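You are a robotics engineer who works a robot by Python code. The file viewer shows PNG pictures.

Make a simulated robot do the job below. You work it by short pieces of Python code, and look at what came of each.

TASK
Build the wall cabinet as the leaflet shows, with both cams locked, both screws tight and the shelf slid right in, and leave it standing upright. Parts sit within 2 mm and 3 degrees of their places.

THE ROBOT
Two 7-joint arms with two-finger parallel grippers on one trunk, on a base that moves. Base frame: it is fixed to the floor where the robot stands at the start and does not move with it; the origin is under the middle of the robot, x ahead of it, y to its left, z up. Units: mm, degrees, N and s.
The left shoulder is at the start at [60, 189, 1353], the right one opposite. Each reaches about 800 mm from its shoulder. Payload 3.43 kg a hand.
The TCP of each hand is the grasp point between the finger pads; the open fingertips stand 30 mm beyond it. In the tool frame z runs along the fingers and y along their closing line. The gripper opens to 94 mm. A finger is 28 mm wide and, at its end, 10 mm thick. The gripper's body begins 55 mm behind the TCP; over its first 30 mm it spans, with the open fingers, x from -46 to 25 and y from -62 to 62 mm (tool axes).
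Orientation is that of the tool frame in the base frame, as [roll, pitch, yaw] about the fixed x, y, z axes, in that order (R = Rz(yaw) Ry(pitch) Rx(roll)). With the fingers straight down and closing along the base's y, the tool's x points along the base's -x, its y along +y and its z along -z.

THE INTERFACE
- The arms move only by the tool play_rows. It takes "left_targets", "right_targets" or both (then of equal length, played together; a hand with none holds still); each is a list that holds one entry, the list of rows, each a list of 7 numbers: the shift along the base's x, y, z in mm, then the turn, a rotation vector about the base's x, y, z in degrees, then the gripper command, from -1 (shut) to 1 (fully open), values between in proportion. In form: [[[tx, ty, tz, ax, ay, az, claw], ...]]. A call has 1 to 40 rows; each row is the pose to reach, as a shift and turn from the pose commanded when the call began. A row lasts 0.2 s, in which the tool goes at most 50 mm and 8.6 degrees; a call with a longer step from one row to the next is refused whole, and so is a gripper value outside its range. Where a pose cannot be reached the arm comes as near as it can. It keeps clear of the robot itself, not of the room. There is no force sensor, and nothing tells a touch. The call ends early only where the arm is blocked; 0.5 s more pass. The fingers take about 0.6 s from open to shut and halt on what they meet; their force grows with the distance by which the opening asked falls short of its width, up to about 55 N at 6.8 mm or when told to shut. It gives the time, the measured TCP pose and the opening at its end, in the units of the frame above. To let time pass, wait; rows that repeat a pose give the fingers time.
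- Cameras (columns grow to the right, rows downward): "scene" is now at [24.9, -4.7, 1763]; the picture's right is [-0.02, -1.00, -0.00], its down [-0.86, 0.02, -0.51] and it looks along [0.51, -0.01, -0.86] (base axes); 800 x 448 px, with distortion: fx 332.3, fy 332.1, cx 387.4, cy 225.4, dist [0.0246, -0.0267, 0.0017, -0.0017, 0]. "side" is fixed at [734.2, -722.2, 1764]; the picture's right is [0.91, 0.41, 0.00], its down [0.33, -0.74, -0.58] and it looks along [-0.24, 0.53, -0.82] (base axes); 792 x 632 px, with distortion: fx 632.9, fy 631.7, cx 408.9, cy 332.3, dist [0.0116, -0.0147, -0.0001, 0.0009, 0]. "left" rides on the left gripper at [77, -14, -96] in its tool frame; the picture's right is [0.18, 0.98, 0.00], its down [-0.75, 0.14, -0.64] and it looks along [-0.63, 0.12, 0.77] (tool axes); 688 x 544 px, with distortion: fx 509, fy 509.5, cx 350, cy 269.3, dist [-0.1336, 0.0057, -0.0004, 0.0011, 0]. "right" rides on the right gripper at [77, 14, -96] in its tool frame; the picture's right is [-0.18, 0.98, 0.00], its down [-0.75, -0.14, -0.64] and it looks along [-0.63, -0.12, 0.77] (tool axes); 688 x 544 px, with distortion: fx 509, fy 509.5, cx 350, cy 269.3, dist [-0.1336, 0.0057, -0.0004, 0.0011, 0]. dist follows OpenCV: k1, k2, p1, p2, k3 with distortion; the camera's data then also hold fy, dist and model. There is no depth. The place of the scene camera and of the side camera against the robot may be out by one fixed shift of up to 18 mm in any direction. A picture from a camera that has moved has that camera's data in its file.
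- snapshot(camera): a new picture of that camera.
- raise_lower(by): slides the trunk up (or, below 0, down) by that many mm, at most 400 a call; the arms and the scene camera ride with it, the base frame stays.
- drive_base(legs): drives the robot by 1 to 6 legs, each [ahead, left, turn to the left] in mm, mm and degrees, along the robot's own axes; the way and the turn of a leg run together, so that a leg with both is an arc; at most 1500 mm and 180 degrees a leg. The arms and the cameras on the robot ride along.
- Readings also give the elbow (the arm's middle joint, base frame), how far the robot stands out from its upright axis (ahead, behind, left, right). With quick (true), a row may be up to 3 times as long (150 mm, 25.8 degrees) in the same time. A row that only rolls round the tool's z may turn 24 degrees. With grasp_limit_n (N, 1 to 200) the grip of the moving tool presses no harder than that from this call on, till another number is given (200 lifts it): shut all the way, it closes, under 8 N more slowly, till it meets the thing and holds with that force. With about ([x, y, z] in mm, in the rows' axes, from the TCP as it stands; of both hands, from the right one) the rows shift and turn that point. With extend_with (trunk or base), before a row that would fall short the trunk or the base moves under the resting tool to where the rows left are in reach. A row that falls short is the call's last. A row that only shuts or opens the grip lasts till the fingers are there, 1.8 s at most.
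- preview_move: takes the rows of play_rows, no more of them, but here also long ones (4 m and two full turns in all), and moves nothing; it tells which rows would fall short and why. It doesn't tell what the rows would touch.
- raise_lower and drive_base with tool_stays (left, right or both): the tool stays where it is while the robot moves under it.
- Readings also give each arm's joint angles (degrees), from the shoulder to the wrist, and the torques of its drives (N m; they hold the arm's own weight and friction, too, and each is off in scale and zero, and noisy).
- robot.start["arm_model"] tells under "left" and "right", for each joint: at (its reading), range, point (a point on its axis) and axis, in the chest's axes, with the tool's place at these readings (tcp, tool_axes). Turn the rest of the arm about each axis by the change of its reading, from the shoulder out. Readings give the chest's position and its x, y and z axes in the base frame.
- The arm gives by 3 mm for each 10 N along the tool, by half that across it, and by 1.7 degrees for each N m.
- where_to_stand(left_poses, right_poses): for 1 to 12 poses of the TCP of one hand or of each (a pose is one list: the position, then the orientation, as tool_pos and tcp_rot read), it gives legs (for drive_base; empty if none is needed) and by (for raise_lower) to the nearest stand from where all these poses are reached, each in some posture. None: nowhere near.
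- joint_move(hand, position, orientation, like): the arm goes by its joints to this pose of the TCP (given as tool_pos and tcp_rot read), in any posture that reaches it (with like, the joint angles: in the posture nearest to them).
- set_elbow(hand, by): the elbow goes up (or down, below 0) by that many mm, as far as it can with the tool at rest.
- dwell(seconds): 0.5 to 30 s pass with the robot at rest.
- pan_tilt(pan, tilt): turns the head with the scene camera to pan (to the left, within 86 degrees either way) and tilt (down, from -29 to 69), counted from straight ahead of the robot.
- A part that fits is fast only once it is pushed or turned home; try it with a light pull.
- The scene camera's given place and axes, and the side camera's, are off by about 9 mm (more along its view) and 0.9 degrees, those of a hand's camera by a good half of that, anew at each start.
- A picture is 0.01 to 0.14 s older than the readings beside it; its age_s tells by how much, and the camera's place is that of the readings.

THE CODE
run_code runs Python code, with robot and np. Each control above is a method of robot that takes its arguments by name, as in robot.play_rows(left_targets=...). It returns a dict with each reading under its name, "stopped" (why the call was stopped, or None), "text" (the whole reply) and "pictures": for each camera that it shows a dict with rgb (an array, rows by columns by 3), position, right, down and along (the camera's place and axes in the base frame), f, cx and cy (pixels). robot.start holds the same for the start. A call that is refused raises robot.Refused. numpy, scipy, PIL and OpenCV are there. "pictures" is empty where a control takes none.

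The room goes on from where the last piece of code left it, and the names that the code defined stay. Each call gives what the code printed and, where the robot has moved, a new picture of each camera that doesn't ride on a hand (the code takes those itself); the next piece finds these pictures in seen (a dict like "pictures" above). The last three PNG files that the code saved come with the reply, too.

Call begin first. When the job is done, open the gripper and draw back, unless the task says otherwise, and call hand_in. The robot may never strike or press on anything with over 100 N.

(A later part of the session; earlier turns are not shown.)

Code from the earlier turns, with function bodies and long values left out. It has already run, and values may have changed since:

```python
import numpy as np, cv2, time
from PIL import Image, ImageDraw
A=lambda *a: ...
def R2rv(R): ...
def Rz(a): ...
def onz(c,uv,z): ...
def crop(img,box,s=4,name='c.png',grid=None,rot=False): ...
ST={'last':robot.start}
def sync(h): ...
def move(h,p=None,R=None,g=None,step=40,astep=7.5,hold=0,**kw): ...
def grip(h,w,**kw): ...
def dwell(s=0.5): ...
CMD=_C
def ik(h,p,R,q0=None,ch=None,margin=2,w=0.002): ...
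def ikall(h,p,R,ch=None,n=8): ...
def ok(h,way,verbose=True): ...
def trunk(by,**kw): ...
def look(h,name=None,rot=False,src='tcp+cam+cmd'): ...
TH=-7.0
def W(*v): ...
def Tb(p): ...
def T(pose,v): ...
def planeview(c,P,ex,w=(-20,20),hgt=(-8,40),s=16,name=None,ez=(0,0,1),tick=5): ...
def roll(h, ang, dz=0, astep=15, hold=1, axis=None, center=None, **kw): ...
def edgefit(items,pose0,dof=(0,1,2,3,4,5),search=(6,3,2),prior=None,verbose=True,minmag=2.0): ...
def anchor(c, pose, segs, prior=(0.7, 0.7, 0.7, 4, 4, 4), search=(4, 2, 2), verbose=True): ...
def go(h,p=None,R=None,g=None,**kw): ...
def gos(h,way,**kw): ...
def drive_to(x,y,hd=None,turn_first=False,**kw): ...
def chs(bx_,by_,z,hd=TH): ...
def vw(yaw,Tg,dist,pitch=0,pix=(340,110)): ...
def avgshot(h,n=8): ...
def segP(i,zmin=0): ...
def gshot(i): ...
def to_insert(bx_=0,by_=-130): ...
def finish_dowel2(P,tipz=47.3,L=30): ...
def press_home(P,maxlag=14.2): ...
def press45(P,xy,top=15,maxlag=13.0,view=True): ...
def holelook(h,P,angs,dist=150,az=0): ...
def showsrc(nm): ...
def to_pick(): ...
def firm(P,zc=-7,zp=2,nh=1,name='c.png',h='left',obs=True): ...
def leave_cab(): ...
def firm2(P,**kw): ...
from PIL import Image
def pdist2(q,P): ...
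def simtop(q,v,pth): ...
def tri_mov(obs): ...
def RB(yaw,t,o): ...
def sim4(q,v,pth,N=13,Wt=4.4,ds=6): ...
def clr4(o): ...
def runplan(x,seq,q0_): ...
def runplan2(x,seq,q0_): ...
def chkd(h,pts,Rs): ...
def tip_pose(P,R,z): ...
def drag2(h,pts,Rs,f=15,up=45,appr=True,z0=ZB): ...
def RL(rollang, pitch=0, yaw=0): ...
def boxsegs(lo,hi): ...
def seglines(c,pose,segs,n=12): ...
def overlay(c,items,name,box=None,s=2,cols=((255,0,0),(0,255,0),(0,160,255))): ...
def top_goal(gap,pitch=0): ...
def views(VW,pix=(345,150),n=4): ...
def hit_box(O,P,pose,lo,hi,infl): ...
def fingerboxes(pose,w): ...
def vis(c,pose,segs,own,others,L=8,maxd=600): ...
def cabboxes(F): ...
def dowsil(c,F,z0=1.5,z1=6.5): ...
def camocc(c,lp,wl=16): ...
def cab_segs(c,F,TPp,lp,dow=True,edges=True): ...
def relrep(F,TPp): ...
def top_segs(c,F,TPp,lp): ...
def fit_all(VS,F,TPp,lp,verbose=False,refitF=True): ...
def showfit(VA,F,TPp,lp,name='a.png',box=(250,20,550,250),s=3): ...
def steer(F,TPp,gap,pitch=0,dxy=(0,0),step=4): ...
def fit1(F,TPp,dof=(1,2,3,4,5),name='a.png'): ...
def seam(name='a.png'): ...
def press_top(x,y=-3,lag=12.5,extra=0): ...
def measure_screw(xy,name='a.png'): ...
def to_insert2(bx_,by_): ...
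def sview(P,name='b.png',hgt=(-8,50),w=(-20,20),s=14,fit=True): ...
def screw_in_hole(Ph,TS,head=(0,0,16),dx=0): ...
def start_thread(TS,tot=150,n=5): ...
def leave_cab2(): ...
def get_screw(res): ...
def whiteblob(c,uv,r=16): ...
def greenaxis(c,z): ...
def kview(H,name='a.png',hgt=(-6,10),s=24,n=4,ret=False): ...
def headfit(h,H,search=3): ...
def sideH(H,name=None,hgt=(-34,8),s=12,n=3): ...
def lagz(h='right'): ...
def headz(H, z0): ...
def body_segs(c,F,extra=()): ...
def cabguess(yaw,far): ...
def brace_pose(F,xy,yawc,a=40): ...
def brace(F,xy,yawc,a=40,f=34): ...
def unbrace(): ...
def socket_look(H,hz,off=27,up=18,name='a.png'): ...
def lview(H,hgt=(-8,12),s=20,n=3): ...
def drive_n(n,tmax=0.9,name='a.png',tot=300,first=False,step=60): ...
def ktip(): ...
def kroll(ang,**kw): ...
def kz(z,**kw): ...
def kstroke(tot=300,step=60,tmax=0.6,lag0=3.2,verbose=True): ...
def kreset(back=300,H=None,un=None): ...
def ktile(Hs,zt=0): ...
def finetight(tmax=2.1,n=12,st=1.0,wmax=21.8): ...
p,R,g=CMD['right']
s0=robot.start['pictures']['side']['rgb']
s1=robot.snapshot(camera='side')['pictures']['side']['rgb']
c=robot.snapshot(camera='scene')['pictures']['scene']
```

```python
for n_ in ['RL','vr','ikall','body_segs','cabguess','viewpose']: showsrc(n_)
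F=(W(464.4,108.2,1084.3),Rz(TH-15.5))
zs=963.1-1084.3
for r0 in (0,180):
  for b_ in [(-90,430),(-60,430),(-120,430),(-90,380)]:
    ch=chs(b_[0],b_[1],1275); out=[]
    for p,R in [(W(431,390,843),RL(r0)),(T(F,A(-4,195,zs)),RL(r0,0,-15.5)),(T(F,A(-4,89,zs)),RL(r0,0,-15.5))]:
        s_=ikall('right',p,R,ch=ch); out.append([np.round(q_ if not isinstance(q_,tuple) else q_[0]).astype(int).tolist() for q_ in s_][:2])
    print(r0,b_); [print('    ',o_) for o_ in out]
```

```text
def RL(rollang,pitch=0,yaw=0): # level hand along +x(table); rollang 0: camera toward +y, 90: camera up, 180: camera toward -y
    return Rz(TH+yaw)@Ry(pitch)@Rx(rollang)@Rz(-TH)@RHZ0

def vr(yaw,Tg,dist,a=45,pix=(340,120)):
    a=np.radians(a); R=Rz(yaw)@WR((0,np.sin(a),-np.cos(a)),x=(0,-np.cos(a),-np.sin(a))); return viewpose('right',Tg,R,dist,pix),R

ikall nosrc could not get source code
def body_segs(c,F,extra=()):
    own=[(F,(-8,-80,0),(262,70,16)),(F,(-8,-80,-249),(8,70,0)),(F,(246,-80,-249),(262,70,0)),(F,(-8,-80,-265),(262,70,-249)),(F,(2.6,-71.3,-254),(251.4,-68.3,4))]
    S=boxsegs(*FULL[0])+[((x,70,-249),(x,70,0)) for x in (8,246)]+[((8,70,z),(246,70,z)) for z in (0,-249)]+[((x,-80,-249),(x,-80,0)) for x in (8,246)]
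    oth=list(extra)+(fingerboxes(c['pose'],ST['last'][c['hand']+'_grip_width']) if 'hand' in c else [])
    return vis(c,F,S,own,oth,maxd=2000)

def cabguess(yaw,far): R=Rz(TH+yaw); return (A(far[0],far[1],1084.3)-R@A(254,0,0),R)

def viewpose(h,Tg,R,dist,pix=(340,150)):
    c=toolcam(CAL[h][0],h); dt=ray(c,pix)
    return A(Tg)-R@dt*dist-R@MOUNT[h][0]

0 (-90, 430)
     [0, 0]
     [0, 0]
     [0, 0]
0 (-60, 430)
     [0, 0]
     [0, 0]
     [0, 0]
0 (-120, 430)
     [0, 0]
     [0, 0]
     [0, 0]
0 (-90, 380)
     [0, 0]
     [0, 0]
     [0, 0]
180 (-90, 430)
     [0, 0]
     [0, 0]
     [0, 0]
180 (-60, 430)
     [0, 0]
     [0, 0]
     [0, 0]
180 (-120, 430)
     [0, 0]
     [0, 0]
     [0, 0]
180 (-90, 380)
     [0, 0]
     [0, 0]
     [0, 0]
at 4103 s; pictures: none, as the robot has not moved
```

```python
print(ikall('right',W(431,390,843),RL(0),ch=chs(-90,430,1275)))
for r0 in (0,180):
  for b_ in [(-90,430),(-60,430),(-120,430),(-90,380)]:
    ch=chs(b_[0],b_[1],1275); out=[]
    for p,R in [(W(431,390,843),RL(r0)),(T(F,A(-4,195,zs)),RL(r0,0,-15.5)),(T(F,A(-4,89,zs)),RL(r0,0,-15.5))]:
        s_=ikall('right',p,R,ch=ch); out.append([(round(float(q_[0]),1),np.round(q_[1]).astype(int).tolist()) for q_ in s_][:2])
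    print(r0,b_); [print('    ',o_) for o_ in out]
```

```text
[(0.0, array([-30., 100.,  35.,  41.,  30., -87.,  88.])), (0.0, array([-30.,  99.,  38.,  37.,  30., -86.,  88.])), (0.0, array([-30., 109.,  11.,  62.,  30., -92.,  91.])), (0.0, array([-30.,  97.,  48.,  26.,  30., -82.,  86.])), (0.0, array([-30., 105.,  20.,  55.,  30., -90.,  90.])), (0.0, array([-30.,  99.,  38.,  38.,  30., -86.,  88.])), (58.3, array([ -27.,   77.,   78.,    4., -150.,   53., -100.])), (107.9, array([ 127.,  153.,   68.,   20., -100.,  -64.,   30.]))]
0 (-90, 430)
     [(0.0, [-30, 100, 35, 41, 30, -87, 88]), (0.0, [-30, 99, 38, 37, 30, -86, 88])]
     [(0.0, [-17, 72, 44, 53, 33, -81, 84]), (0.0, [-17, 72, 44, 53, 33, -81, 84])]
     [(0.0, [-1, 66, 53, 57, 17, -87, 89]), (0.0, [-1, 68, 48, 61, 17, -88, 90])]
0 (-60, 430)
     [(0.0, [-33, 98, 40, 43, 33, -90, 90]), (0.0, [-33, 97, 43, 40, 33, -90, 90])]
     [(0.0, [-19, 68, 50, 55, 35, -85, 87]), (0.0, [-19, 69, 49, 56, 35, -85, 87])]
     [(0.0, [-1, 63, 59, 59, 17, -91, 90]), (0.0, [-1, 66, 53, 65, 17, -93, 91])]
0 (-120, 430)
     [(0.0, [-27, 103, 29, 38, 27, -82, 86]), (0.0, [-27, 103, 33, 35, 27, -81, 86])]
     [(0.0, [-16, 77, 38, 49, 33, -77, 82]), (0.0, [-16, 77, 39, 49, 33, -76, 81])]
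     [(0.0, [-1, 70, 47, 55, 17, -82, 88]), (0.0, [-1, 71, 44, 58, 17, -83, 88])]
0 (-90, 380)
     [(0.0, [-37, 104, 29, 38, 38, -83, 85]), (0.0, [-37, 102, 34, 33, 38, -82, 84])]
     [(0.0, [-25, 75, 40, 51, 41, -79, 81]), (0.0, [-25, 75, 42, 50, 41, -79, 81])]
     [(0.0, [-10, 67, 53, 56, 26, -86, 88]), (0.0, [-10, 68, 50, 59, 26, -87, 89])]
180 (-90, 430)
     [(0.0, [-30, 103, 27, 49, 30, -89, -91]), (0.0, [-30, 103, 27, 49, 30, -89, -91])]
     [(0.0, [-17, 78, 29, 66, 33, -84, -94]), (0.0, [-17, 83, 17, 75, 33, -86, -92])]
     [(0.0, [-1, 66, 54, 56, 17, -86, -91]), (0.0, [-1, 72, 39, 69, 17, -91, -90])]
180 (-60, 430)
     [(0.0, [-33, 100, 33, 50, 33, -92, -88]), (0.0, [-33, 101, 30, 53, 33, -93, -88])]
     [(0.0, [-19, 76, 33, 71, 35, -89, -91]), (0.0, [-19, 80, 22, 79, 35, -91, -89])]
     [(0.0, [-1, 64, 57, 60, 17, -91, -89]), (0.0, [-1, 70, 43, 73, 17, -96, -88])]
180 (-120, 430)
     [(0.0, [-27, 106, 22, 45, 27, -84, -93]), (0.0, [-27, 106, 22, 45, 27, -84, -93])]
     [(0.0, [-16, 82, 25, 61, 32, -79, -97]), (0.0, [-16, 87, 13, 70, 32, -81, -95])]
     [(0.0, [-1, 67, 57, 44, 17, -79, -93]), (0.0, [-1, 75, 35, 65, 17, -85, -91])]
180 (-90, 380)
     [(0.0, [-37, 107, 20, 47, 38, -85, -94]), (0.0, [-37, 106, 20, 47, 38, -85, -94])]
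     [(0.0, [-25, 81, 25, 64, 41, -82, -96]), (0.0, [-25, 86, 14, 72, 40, -84, -95])]
     [(0.0, [-10, 74, 36, 70, 26, -90, -90]), (0.0, [-10, 80, 23, 80, 26, -93, -88])]
at 4103 s; pictures: none, as the robot has not moved
```

```python
drive_to(-90,390); trunk(1275-ST['last']['chest position'][2]); dwell(1); sync('left'); sync('right')
print(Tb(CMD['left'][0]),Tb(CMD['right'][0]),ST['last']['chest position'],ST['last']['stands out'])
Rv0=RL(0,90); print(R2rv(Rv0@CMD['right'][1].T))
way=[(W(300,300,1050),Rv0),(W(320,370,950),RL(0,45)),(W(340,390,880),RL(0))]
print(ok('right',way))
```

```text
base [-43.2, 398.6, -7.0] chest [-43.8, 399.8, 1420.1] None []
base(table) (array([-91.23, 390.19]), -7.0) L [ 298.02  557.98 1241.  ] R [ 282.99  221.74 1240.4 ]
chest [-42.2, 397.3, 1275.3] None []
[ 298.69  558.26 1095.  ] [ 283.69  222.53 1095.  ] [-41.9, 397.2, 1275.3] [453.0, 263.0, 377.0, 265.0]
[ -0.18  -0.12 -82.9 ]
PREVIEW right hand would fall short: row 6, 7, 8 (row 6: joint 3, 7 at its end (1 is at the shoulder); short by 58.0 mm and 22.0 degrees; another posture of the arm reaches the last pose; with extend_with the robot looks for a place from which the rows are in reach)
False
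at 4109 s; pictures: scene, side
```

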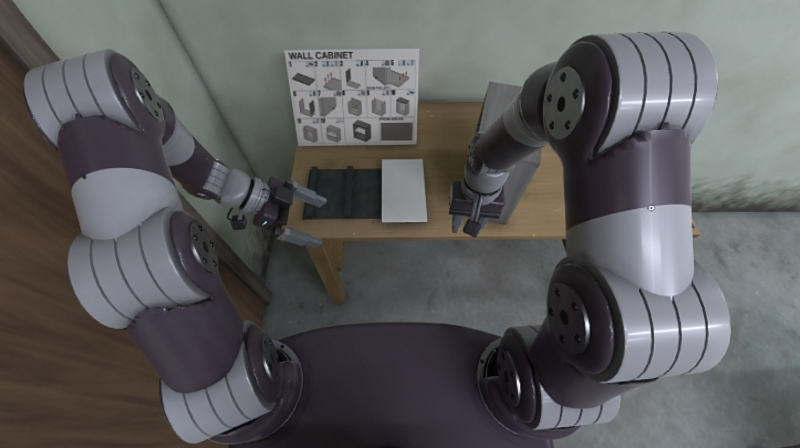

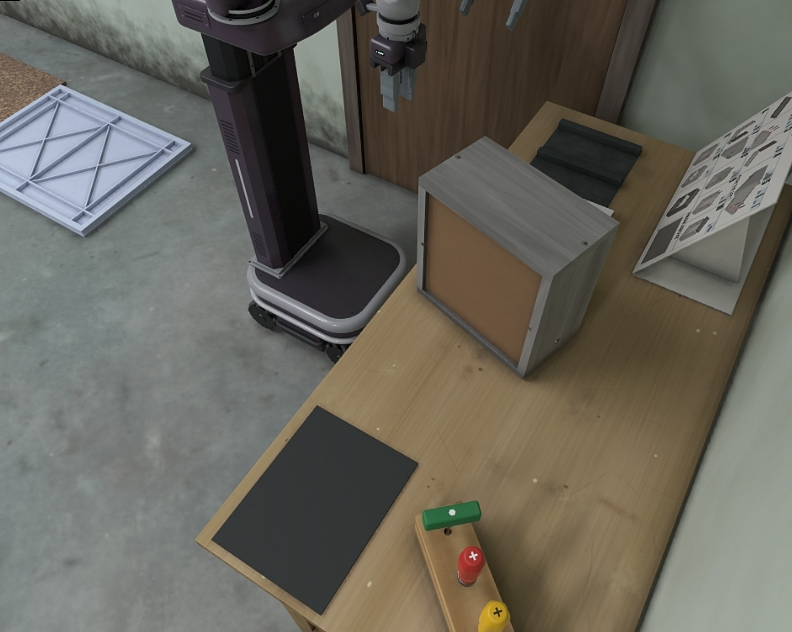

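```python
way=[(W(290,201,1060),Rv0),(W(320,201,980),RL(0,45)),(W(345,201,920),RL(0)),(W(345,390,870),RL(0))]
r_=ok('right',way); print(r_)
if r_:
    gos('right',way[:3],quiet=True); print(ST['last']['right_joint angles'])
    go('right',*way[3],g=1,hold=3,quiet=True); print(ST['last']['right_joint angles'])
    c=look('right','a.png')
```

```text
True
[-0.1, 66.6, 76.6, 53.2, 0.2, -106.4, 90.0]
PROBLEM stopped in row 6 (right hand): the arm was blocked (arm near the robot's body); the commanded pose is now the measured one []
right pos [384.9 306.1 882.8] rpy [89.9  0.1 82.8] w 94.0 | dpos [ -5.06 -38.95  12.8 ] drot [-0.11 -0.09 -0.2 ] | J [-41.  81.  60.  48.  42. -96.  95.] t 4117.1 STOP stopped in row 6 (right hand): the arm was blocked (arm near the robot's body); the commanded pose is now the measured one
Traceback (most recent call last):
  File "code463", line 5, in <module>
    go('right',*way[3],g=1,hold=3,quiet=True); print(ST['last']['right_joint angles'])
    ~~^^^^^^^^^^^^^^^^^^^^^^^^^^^^^^^^^^^^^^^
  File "code109", line 9, in go
    r=move(h,p,R,g,**kw); chk(h); return r
Stop: stopped in row 6 (right hand): the arm was blocked (arm near the robot's body); the commanded pose is now the measured one[]
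at 4117 s; pictures: scene, side
```

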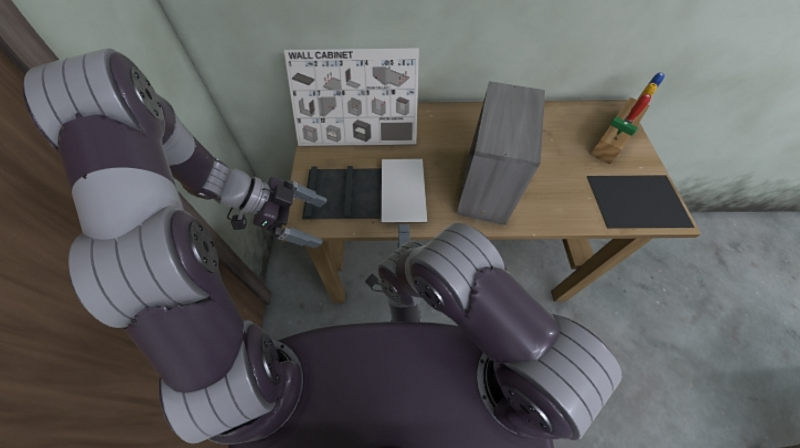

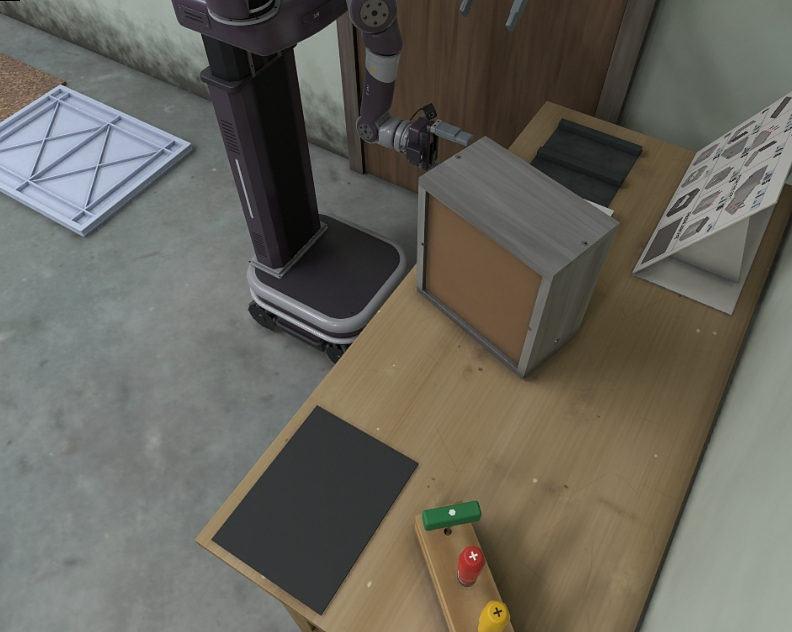

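```python
dwell(0.5); sync('right'); sync('left'); print(Tb(CMD['right'][0]))
go('right',W(345,330,850),RL(0),g=1,step=15,hold=3,quiet=True)
c=avgshot('right',4); im=c['rgb'].astype(np.uint8); Image.fromarray(np.rot90(im,1)).resize((816,1032)).save('a.png'); print(Tb(c['position']),Tb(c['right']),Tb(c['down']))
```

```text
[344.38 350.28 884.1 ]
[257.94 391.87 868.63] [-0.   -0.18  0.98] [-0.64 -0.75 -0.14]
at 4119 s; pictures: scene, side, a.png
```

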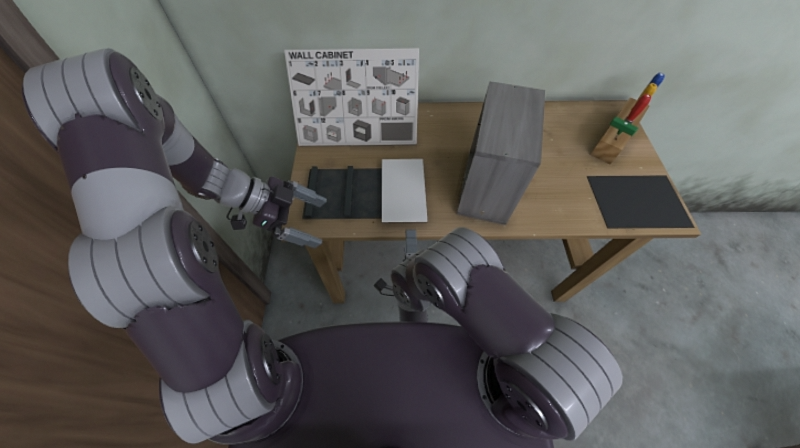

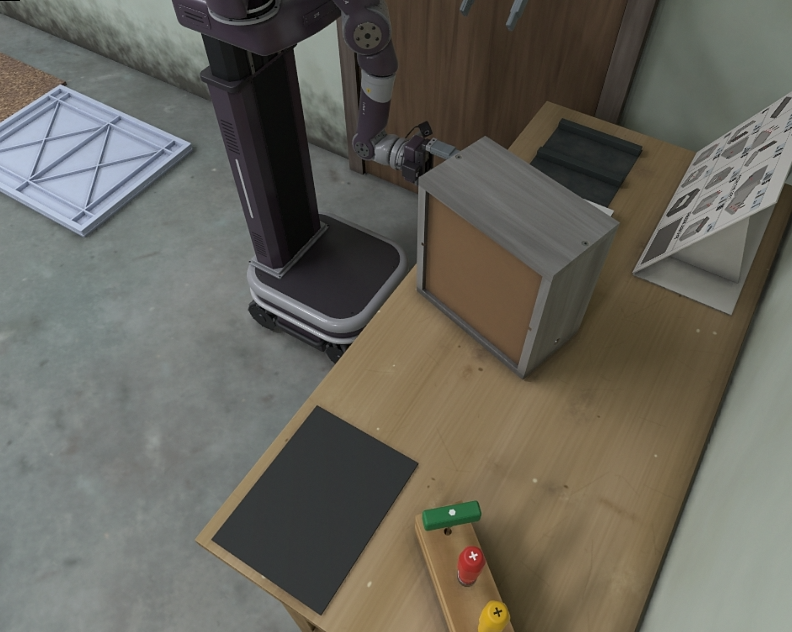

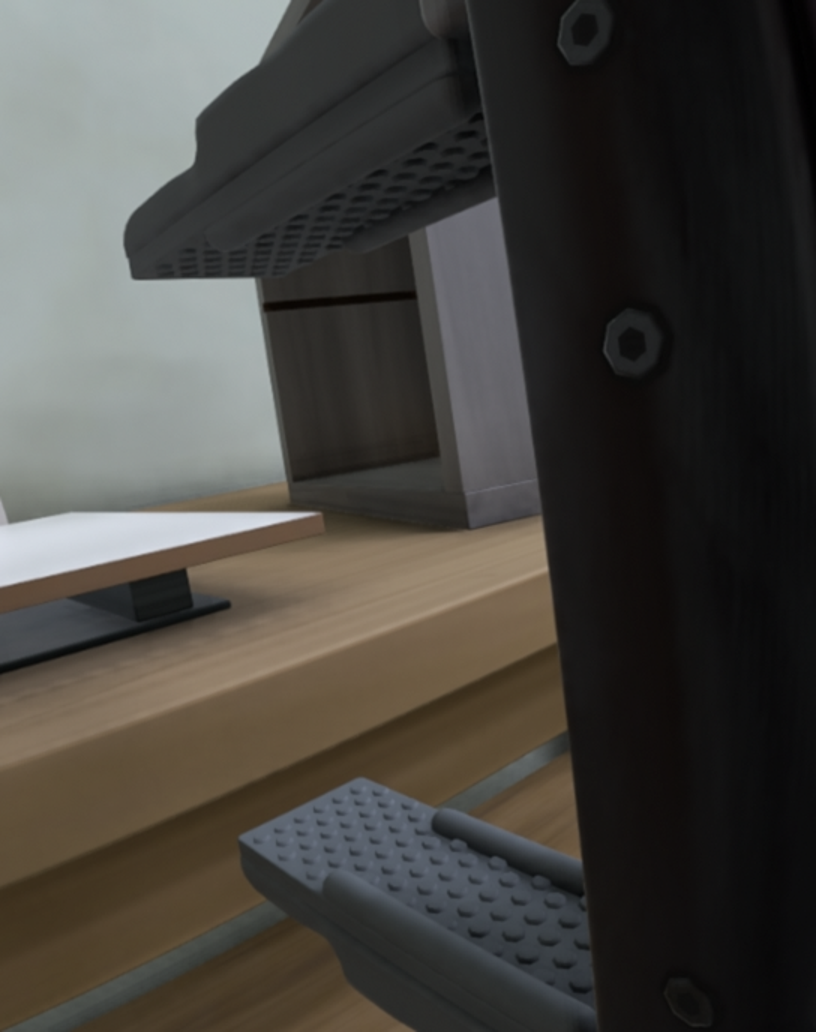

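```python
def uvr(X,Y,s=1.5): return (687-Y/s,X/s)
for nm,XY,z in [('rail a',(135,622),822.3),('rail b',(193,608),822.3),('plate',(230,607),819.8),('shelf bot',(325,532),840.3),('shelf top',(321,514),846.3),('edge top',(0,587),846.3),('edge bot',(0,612),840.3),('far',(70,513),846.3)]:
    print(nm,Tb(onz(c,uvr(*XY),z)).round(1))
c_sh1=c
im=np.rot90(c['rgb'].astype(np.uint8),1); Image.fromarray(im[320:460,0:240]).resize((1200,700),Image.BICUBIC).save('a.png')
```

```text
rail a [470.3 320.1 822.3]
rail b [467.6 303.1 822.3]
plate [466.4 291.9 819.8]
shelf bot [434.6 274.9 840.3]
shelf top [428.4 279.4 846.3]
edge top [427.6 361.6 846.3]
edge bot [433.2 361.6 840.3]
far [638.9 285.1 846.3]
at 4119 s; pictures: a.png
```

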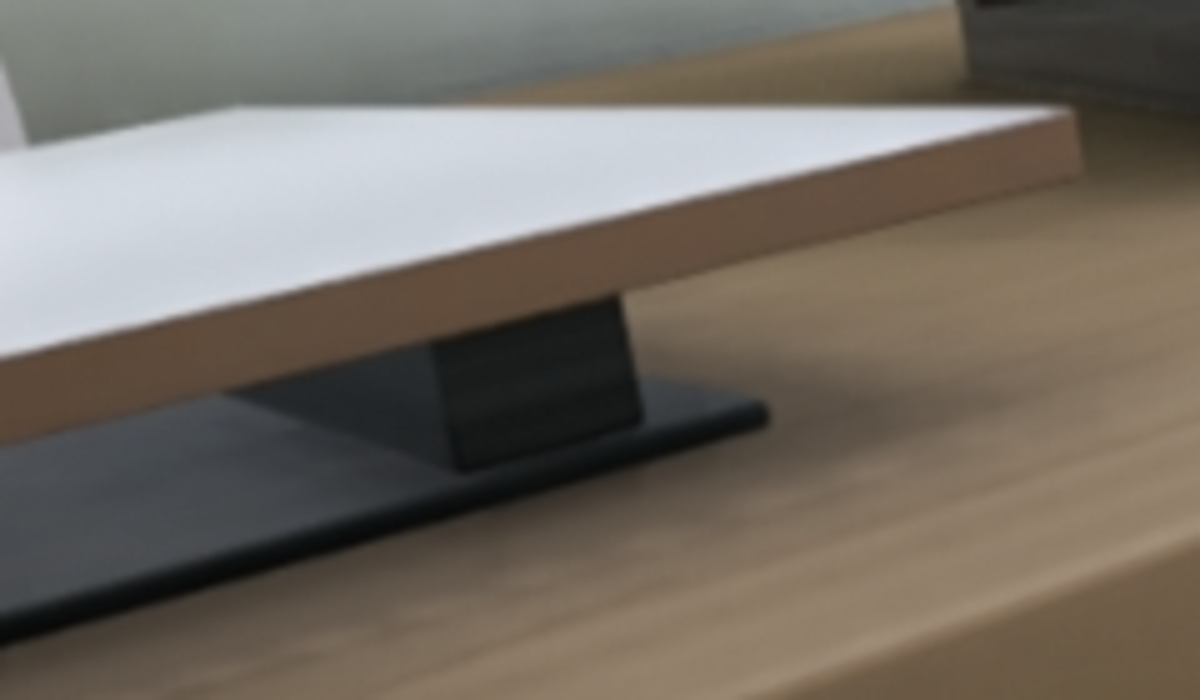

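```python
drive_to(-120,400)
cands=[]
for yaw_,Tg,dist,pit in [(35,W(560,340,845),330,-35),(45,W(560,340,845),330,-35)]:
    pv,Rv=vw(yaw_,Tg,dist,pitch=-pit,pix=(340,150)); r_=ik('left',pv,Rv,q0=ST['last']['left_joint angles']); print(Tb(pv).round(0),Tb(Rv[:,2]).round(2),np.round(r_[0]),r_[1:]); cands.append((pv,Rv))
print(ST['last']['left_joint angles'],Tb(CMD['left'][0]))
```

```text
base [-73.0, 407.8, -7.0] chest [-70.8, 413.2, 1273.8] None []
base(table) (array([-122.05,  395.88]), -7.0) L [ 270.02  568.55 1094.1 ] R [317.65 339.04 848.7 ]
[ 489.  429. 1026.] [ 0.1  -0.14 -0.98] [ -12.   72.  -12.   70. -162.  -41.  124.] (17.16577025197848,)
[ 475.  416. 1026.] [ 0.12 -0.12 -0.98] [ -14.   70.  -12.   77. -162.  -36.  135.] (18.582235844240497,)
[21.6, 34.1, 16.8, 110.3, -124.9, -56.7, 21.3] [ 270.02  568.55 1094.1 ]
at 4122 s; pictures: scene, side
```

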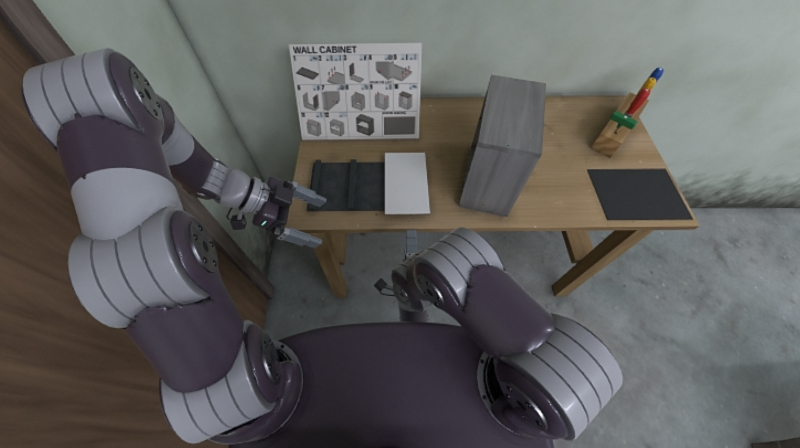

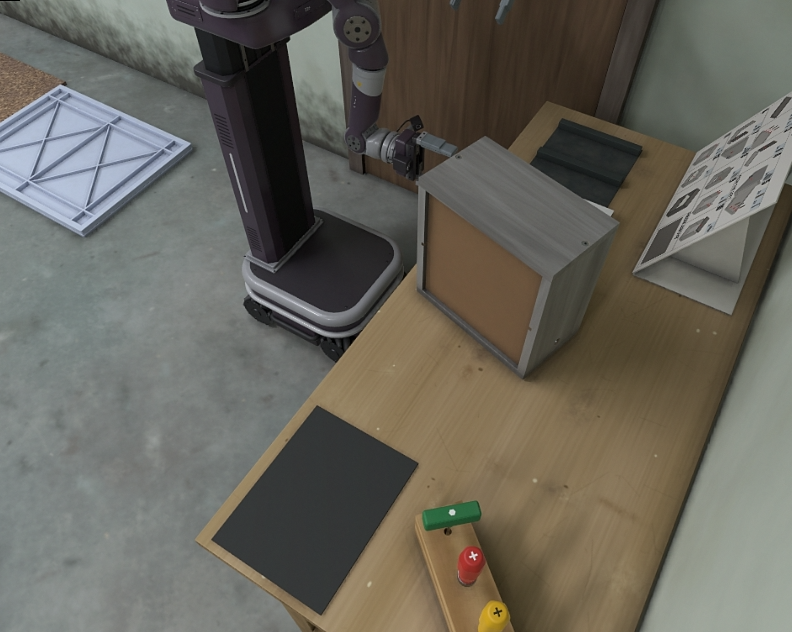

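```python
for yaw_,Tg,dist,pit in [(40,W(540,340,845),400,15),(45,W(540,340,845),380,15),(30,W(540,340,845),380,15),(25,W(600,150,960),480,5),(15,W(600,150,960),420,5)]:
    pv,Rv=vw(yaw_,Tg,dist,pitch=pit,pix=(340,130)); r_=ik('left',pv,Rv,q0=ST['last']['left_joint angles']); print(yaw_,Tb(pv).round(0),Tb(Rv[:,2]).round(2),np.round(r_[0]),r_[1:],ok('left',[(pv,Rv)]))
```

```text
40 [ 393.  503. 1026.] [ 0.32 -0.38 -0.87] [ -1.  41.  18. 100. -90. -22.  45.] (0.00011725536610079863,) True
45 [ 391.  479. 1015.] [ 0.35 -0.35 -0.87] [ -6.  39.  24.  97. -76. -19.  40.] (0.0002336153627008578,) True
30 [ 432.  512. 1015.] [ 0.25 -0.43 -0.87] [   1.   53.    9.   90. -114.  -29.   60.] (0.0001675453987290029,) True
25 [ 454.  435. 1133.] [ 0.27 -0.58 -0.77] [  -5.   44.    5.   89. -117.  -39.   69.] (0.00017965096330812218,) True
15 [ 522.  404. 1109.] [ 0.17 -0.62 -0.77] [  -6.   67.   -3.   58. -132.  -53.   83.] (0.0003645028032252659,) True
at 4122 s; pictures: scene, side
```

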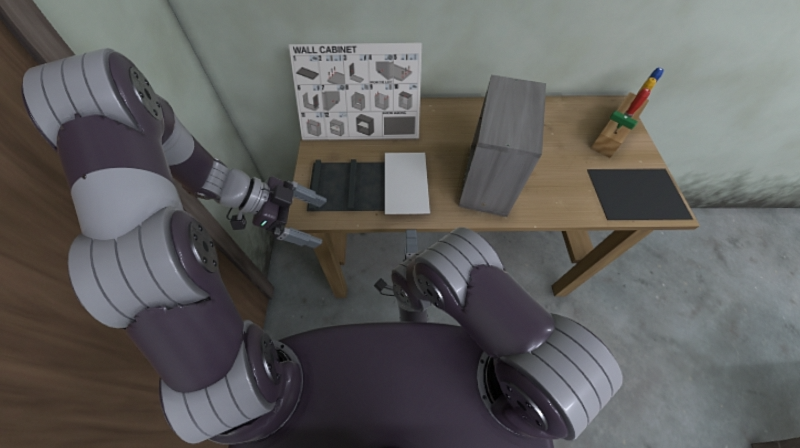

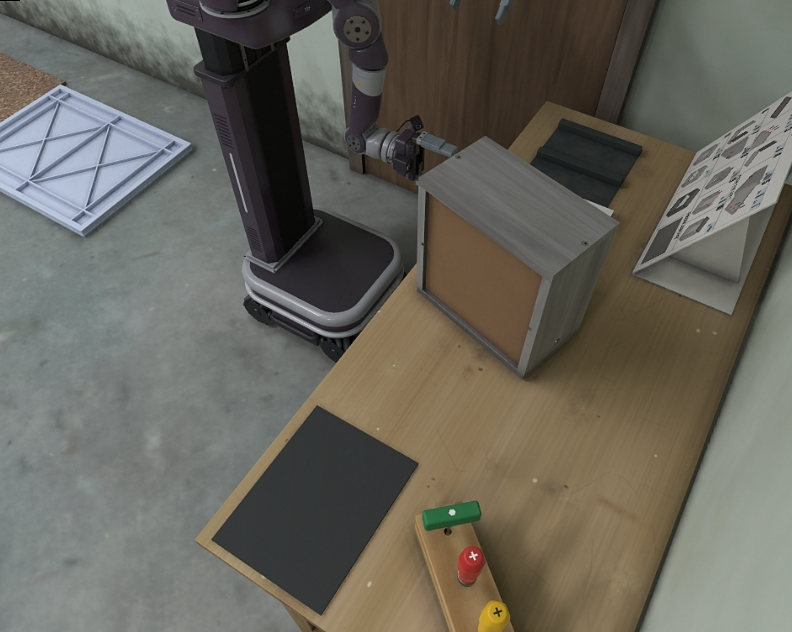

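```python
pv,Rv=vw(32,W(540,340,845),390,pitch=15,pix=(340,130)); go('left',pv,Rv,hold=4,quiet=True); cS=avgshot('left',5); cS['hand']='left'
Image.fromarray(cS['rgb'].astype(np.uint8)[::-1,::-1]).resize((1032,816)).save('a.png')
pv,Rv=vw(15,W(600,150,960),430,pitch=0,pix=(340,150)); print(Tb(pv)); go('left',pv,Rv,hold=4,quiet=True); cF=avgshot('left',5); cF['hand']='left'; print(ST['last']['left_joint angles'])
Image.fromarray(cF['rgb'].astype(np.uint8)[::-1,::-1]).resize((1032,816)).save('b.png')
```

```text
[ 512.42  428.95 1072.91]
[-2.3, 67.0, -1.8, 65.0, -121.2, -52.0, 68.0]
at 4126 s; pictures: scene, side, a.png, b.png
```

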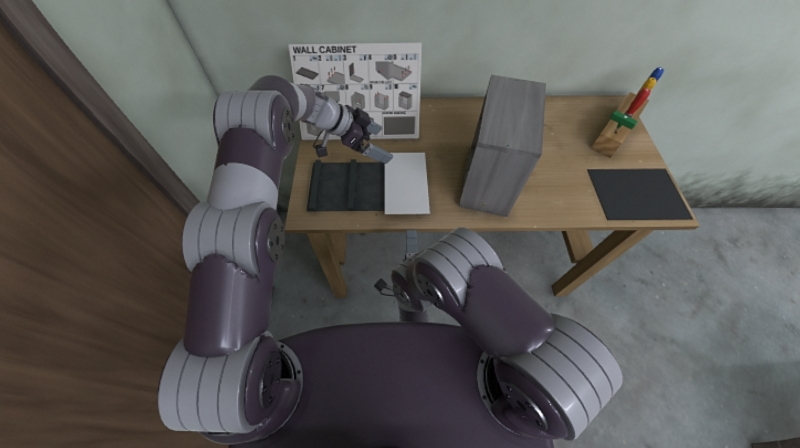

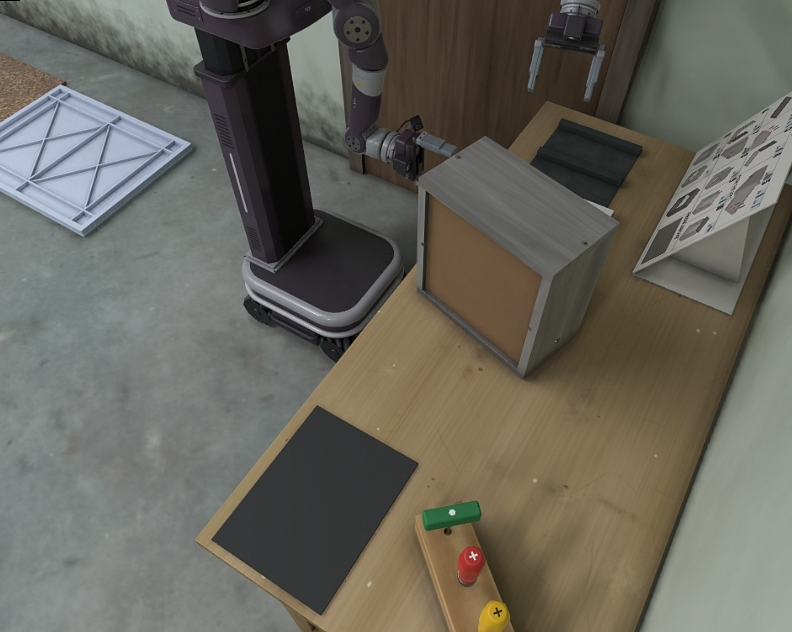

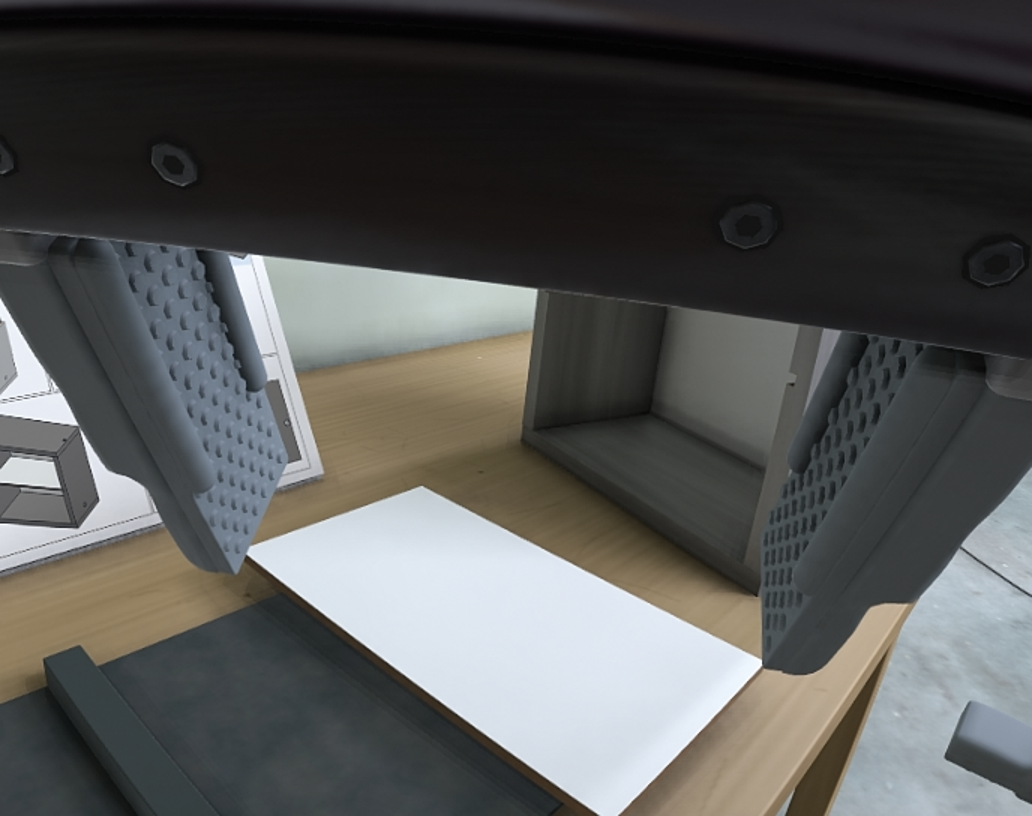

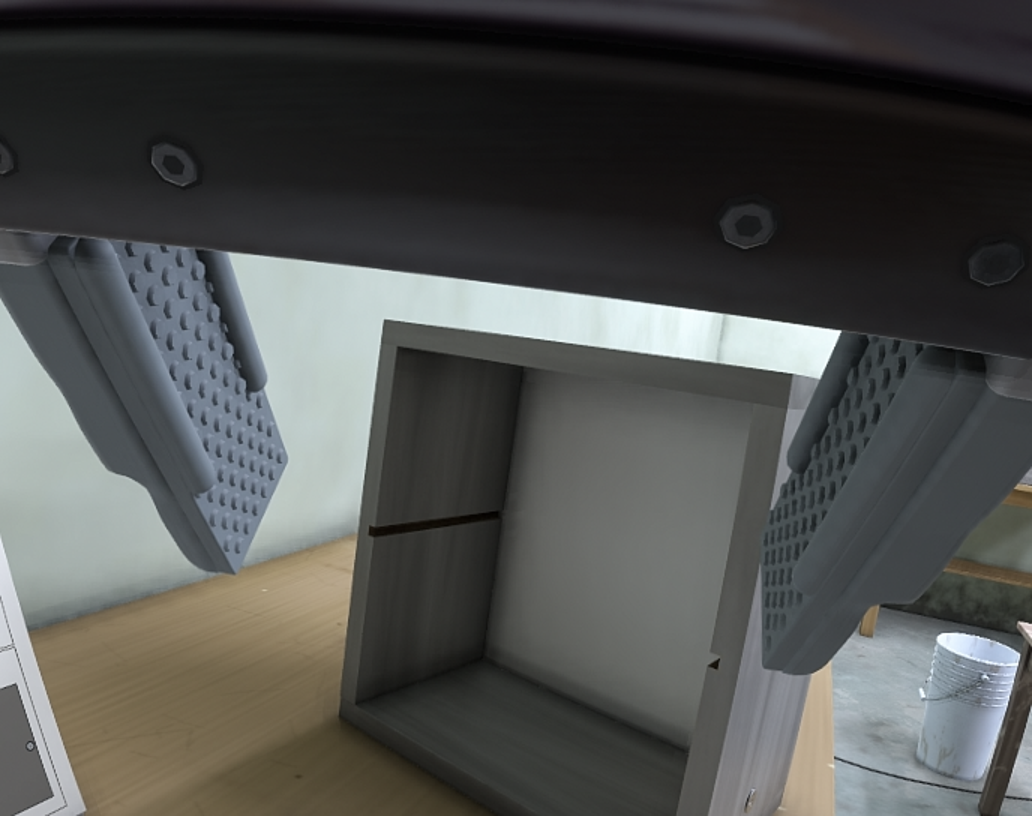

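```python
def pp(P): return 'pos %s rv %s'%(Tb(P[0]).round(1),R2rv(Rz(-TH)@P[1]).round(2))
F0=(W(464.4,108.2,1084.3),Rz(TH-15.5))
def gseg(z0,z1): return [((246,68,z),(246,-60,z)) for z in (z0,z1)]
SF=body_segs(cF,F0); F1=edgefit([(cF,SF)],F0,dof=(2,3,4,5),search=(8,4,2)); print(pp(F1))
Image.fromarray(np.asarray(overlay(cF,[(F1,body_segs(cF,F1)),(F1,gseg(-124.7,-117.7))],None,box=(130,0,480,350),s=3))[::-1,::-1]).save('b.png')
S0=(W(562,339.5,845.3),Rz(TH)); SL,SD,STH=248,136,5.
def shelf_top(SL=SL,SD=SD): return [((-SL/2+4,y,0),(SL/2-4,y,0)) for y in (-SD/2,SD/2)]+[((x,-SD/2+4,0),(x,SD/2-4,0)) for x in (-SL/2,SL/2)]
for nm,uv in [('far-r',(421,487)),('far-l',(247,551)),('near-r',(762,662))]: print(nm,Tb(onz(cS,(687-(uv[0]+.5)/1.5+.5,543-(uv[1]+.5)/1.5+.5),845.3)).round(1))
Image.fromarray(np.asarray(overlay(cS,[(S0,shelf_top()),(F1,body_segs(cS,F1))],None,box=(130,0,560,350),s=3))[::-1,::-1]).save('a.png')
```

```text
fit dx [ 0.    0.   -0.81 -0.21 -0.21 -0.41]
   [(0, 53, 0.0, 0.0), (1, 106, 0.0, 0.0), (2, 1, -0.5, 0.5), (3, 1, -0.3, 0.3), (4, 34, -0.0, 0.0), (5, 28, 1.6, 1.6), (7, 111, 0.0, 0.3), (8, 64, 1.7, 1.7), (9, 98, 0.2, 0.3), (10, 89, 0.0, 0.0), (11, 57, -0.0, 0.0)]
pos [ 464.4  108.2 1083.5] rv [ -0.24  -0.18 -15.91]
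far-r [683.5 272.6 845.3]
far-l [681.1 406.3 845.3]
near-r [437.8 275.2 845.3]
at 4126 s; pictures: b.png, a.png
```

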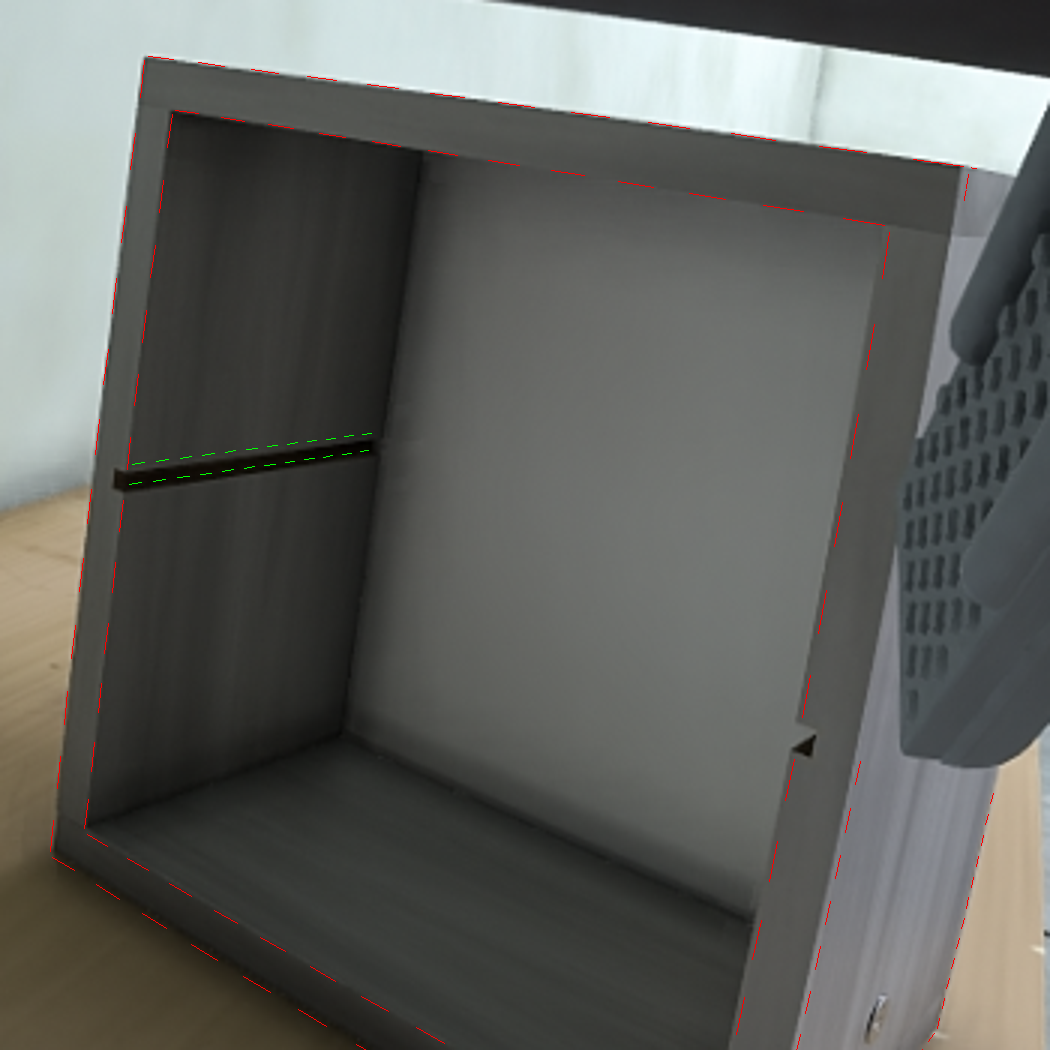

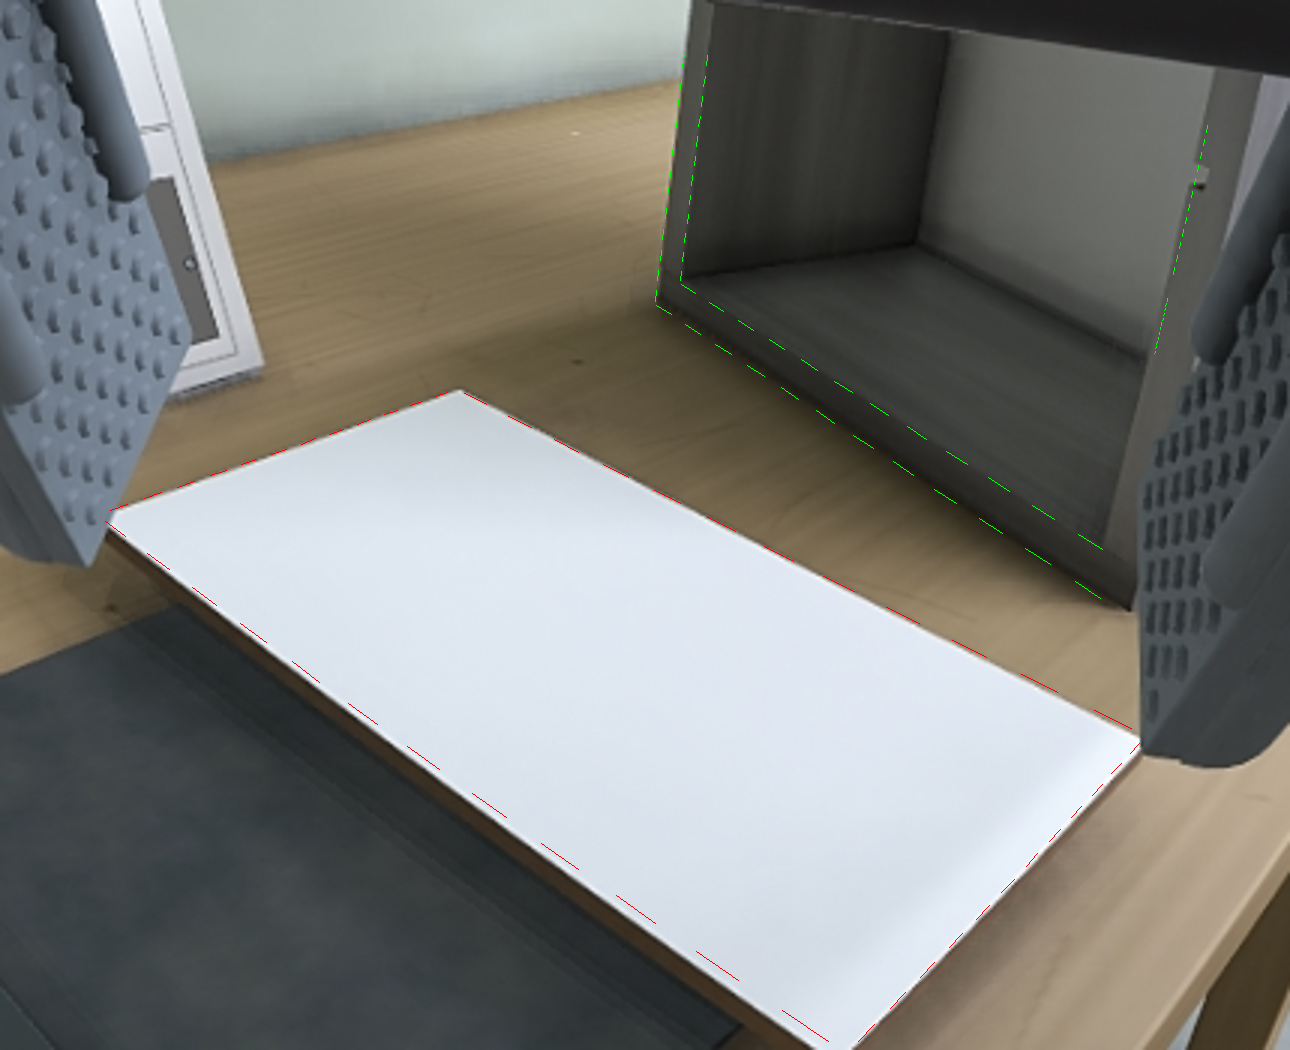

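```python
F1=edgefit([(cF,body_segs(cF,F1))],F1,search=(5,3,2),prior=(0.6,0.6,3,8,8,4)); print(pp(F1))
F1=edgefit([(cF,body_segs(cF,F1))],F1,search=(3,2,2),prior=(0.6,0.6,3,8,8,4)); print(pp(F1))
ex=-F1[1][:,0]; ez=F1[1][:,2]
t1=planeview(cF,T(F1,A(246,70,-124.5)),ex,(-20,10),(-15,15),18,None,ez=ez); t2=planeview(cF,T(F1,A(8,70,-124.5)),ex,(-10,20),(-15,15),18,None,ez=ez)
def gridimg(t,s,x0,z1,step=5):
    im=Image.fromarray(np.clip(t.astype(float)*1.8,0,255).astype(np.uint8)); d=ImageDraw.Draw(im); H_,W_=t.shape[:2]
    for k_ in range(-60,61):
        X=(k_-x0)*s; Y=(z1-k_)*s; L_=14 if k_%5==0 else 6; col=(255,0,0) if k_==0 else (255,255,0)
        if 0<=X<W_: d.line([(X,0),(X,L_ if k_ else H_)],fill=col)
        if 0<=Y<H_: d.line([(0,Y),(L_ if k_ else W_,Y)],fill=col)
    return np.asarray(im)
Image.fromarray(np.hstack([gridimg(t1,18,-20,15),gridimg(t2,18,-10,15)])).save('a.png')
cSa=anchor(cS,F1,body_segs(cS,F1))
for cc in (cS,cSa):
    S1=edgefit([(cc,shelf_top())],S0,dof=(2,3,4),search=(8,4,2)); print(pp(S1))
```

```text
fit dx [ 0.65  1.58  0.28 -0.09  0.1  -0.48]
   [(0, 54, 0.2, 0.2), (1, 106, -0.0, 0.0), (3, 1, 0.0, 0.0), (4, 34, 0.0, 0.0), (5, 29, 0.0, 0.0), (6, 2, -0.0, 0.0), (7, 111, -0.0, 0.0), (8, 78, -0.0, 0.0), (9, 98, -0.0, 0.0), (10, 89, -0.0, 0.0), (11, 60, -0.0, 0.0)]
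pos [ 465.5  109.5 1083.8] rv [ -0.31  -0.06 -16.4 ]
fit dx [ 0.01  0.02  0.01 -0.01  0.   -0.  ]
   [(0, 54, 0.3, 0.3), (1, 106, -0.0, 0.0), (2, 1, -1.0, 1.0), (3, 3, 0.0, 0.0), (4, 34, 0.2, 0.2), (5, 32, -0.0, 0.0), (6, 5, -0.0, 0.0), (7, 111, -0.0, 0.0), (8, 78, -0.0, 0.0), (9, 98, 0.0, 0.0), (10, 89, -0.0, 0.0), (11, 60, 0.0, 0.0)]
pos [ 465.5  109.6 1083.8] rv [ -0.32  -0.06 -16.4 ]
fit dx [-0.65  0.14  0.37  0.12 -0.05 -0.13]
   [(0, 102, 0.3, 0.3), (1, 45, -0.0, 0.0), (2, 30, -0.0, 0.0), (3, 39, -0.0, 0.0), (4, 94, -0.2, 0.2)]
fit dx [ 0.    0.   -1.47 -0.81 -0.52  0.  ]
   [(0, 96, -0.0, 0.0), (1, 94, -0.0, 0.2), (2, 49, -0.3, 0.5), (3, 51, 0.2, 0.3)]
pos [562.  339.5 843.8] rv [-0.81 -0.52 -0.  ]
fit dx [ 0.    0.   -1.99 -0.82 -0.29  0.  ]
   [(0, 96, 0.0, 0.0), (1, 94, -0.0, 0.1), (2, 49, 0.3, 0.5), (3, 51, 0.5, 0.5)]
pos [562.  339.5 843.3] rv [-0.82 -0.29 -0.  ]
at 4126 s; pictures: a.png
```

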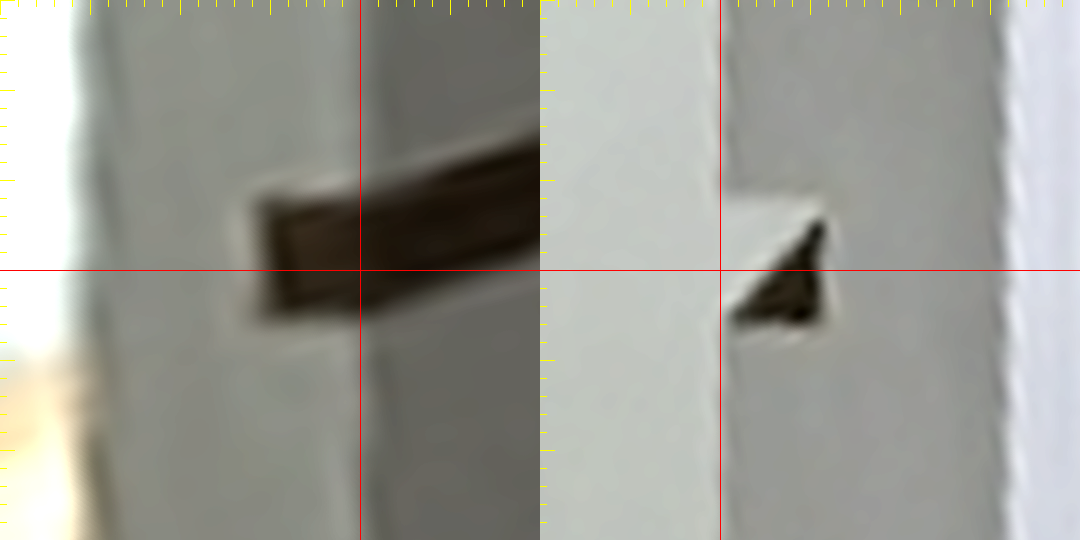

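```python
F=F1; ZG=-124.0
for SL_,SD_ in [(248,136),(247,135),(249,138)]:
    S1=edgefit([(cS,shelf_top(SL_,SD_))],S0,dof=(0,1,5),search=(8,4,2)); print(SL_,SD_,pp(S1))
S1=edgefit([(cS,shelf_top())],S0,dof=(0,1,5),search=(8,4,2),verbose=False)
t1=planeview(c_sh1,T(S1,A(-124,-20,0)),-S1[1][:,1],(-10,10),(-12,8),24,None); t2=planeview(cS,T(S1,A(-60,68,0)),-S1[1][:,0],(-10,10),(-12,8),24,None)
Image.fromarray(np.hstack([gridimg(t1/1.8,24,-10,8),gridimg(t2/1.8,24,-10,8)])).save('a.png')
```

```text
fit dx [-0.74  1.93  0.    0.    0.   -0.55]
   [(0, 96, -0.7, 0.7), (1, 94, 0.2, 0.2), (2, 49, 0.0, 0.0), (3, 51, 0.0, 0.3)]
248 136 pos [561.3 341.4 845.3] rv [ 0.    0.   -0.55]
fit dx [-1.13  2.42  0.    0.    0.   -0.55]
   [(0, 95, -1.2, 1.2), (1, 93, 0.1, 0.1), (2, 48, 0.0, 0.0), (3, 50, -0.5, 0.5)]
247 135 pos [560.9 341.9 845.3] rv [ 0.    0.   -0.55]
fit dx [-0.31  1.14  0.    0.    0.   -0.56]
   [(0, 96, 0.3, 0.3), (1, 94, -0.1, 0.1), (2, 50, -0.2, 0.2), (3, 52, 0.5, 0.5)]
249 138 pos [561.7 340.6 845.3] rv [ 0.    0.   -0.56]
at 4126 s; pictures: a.png
```

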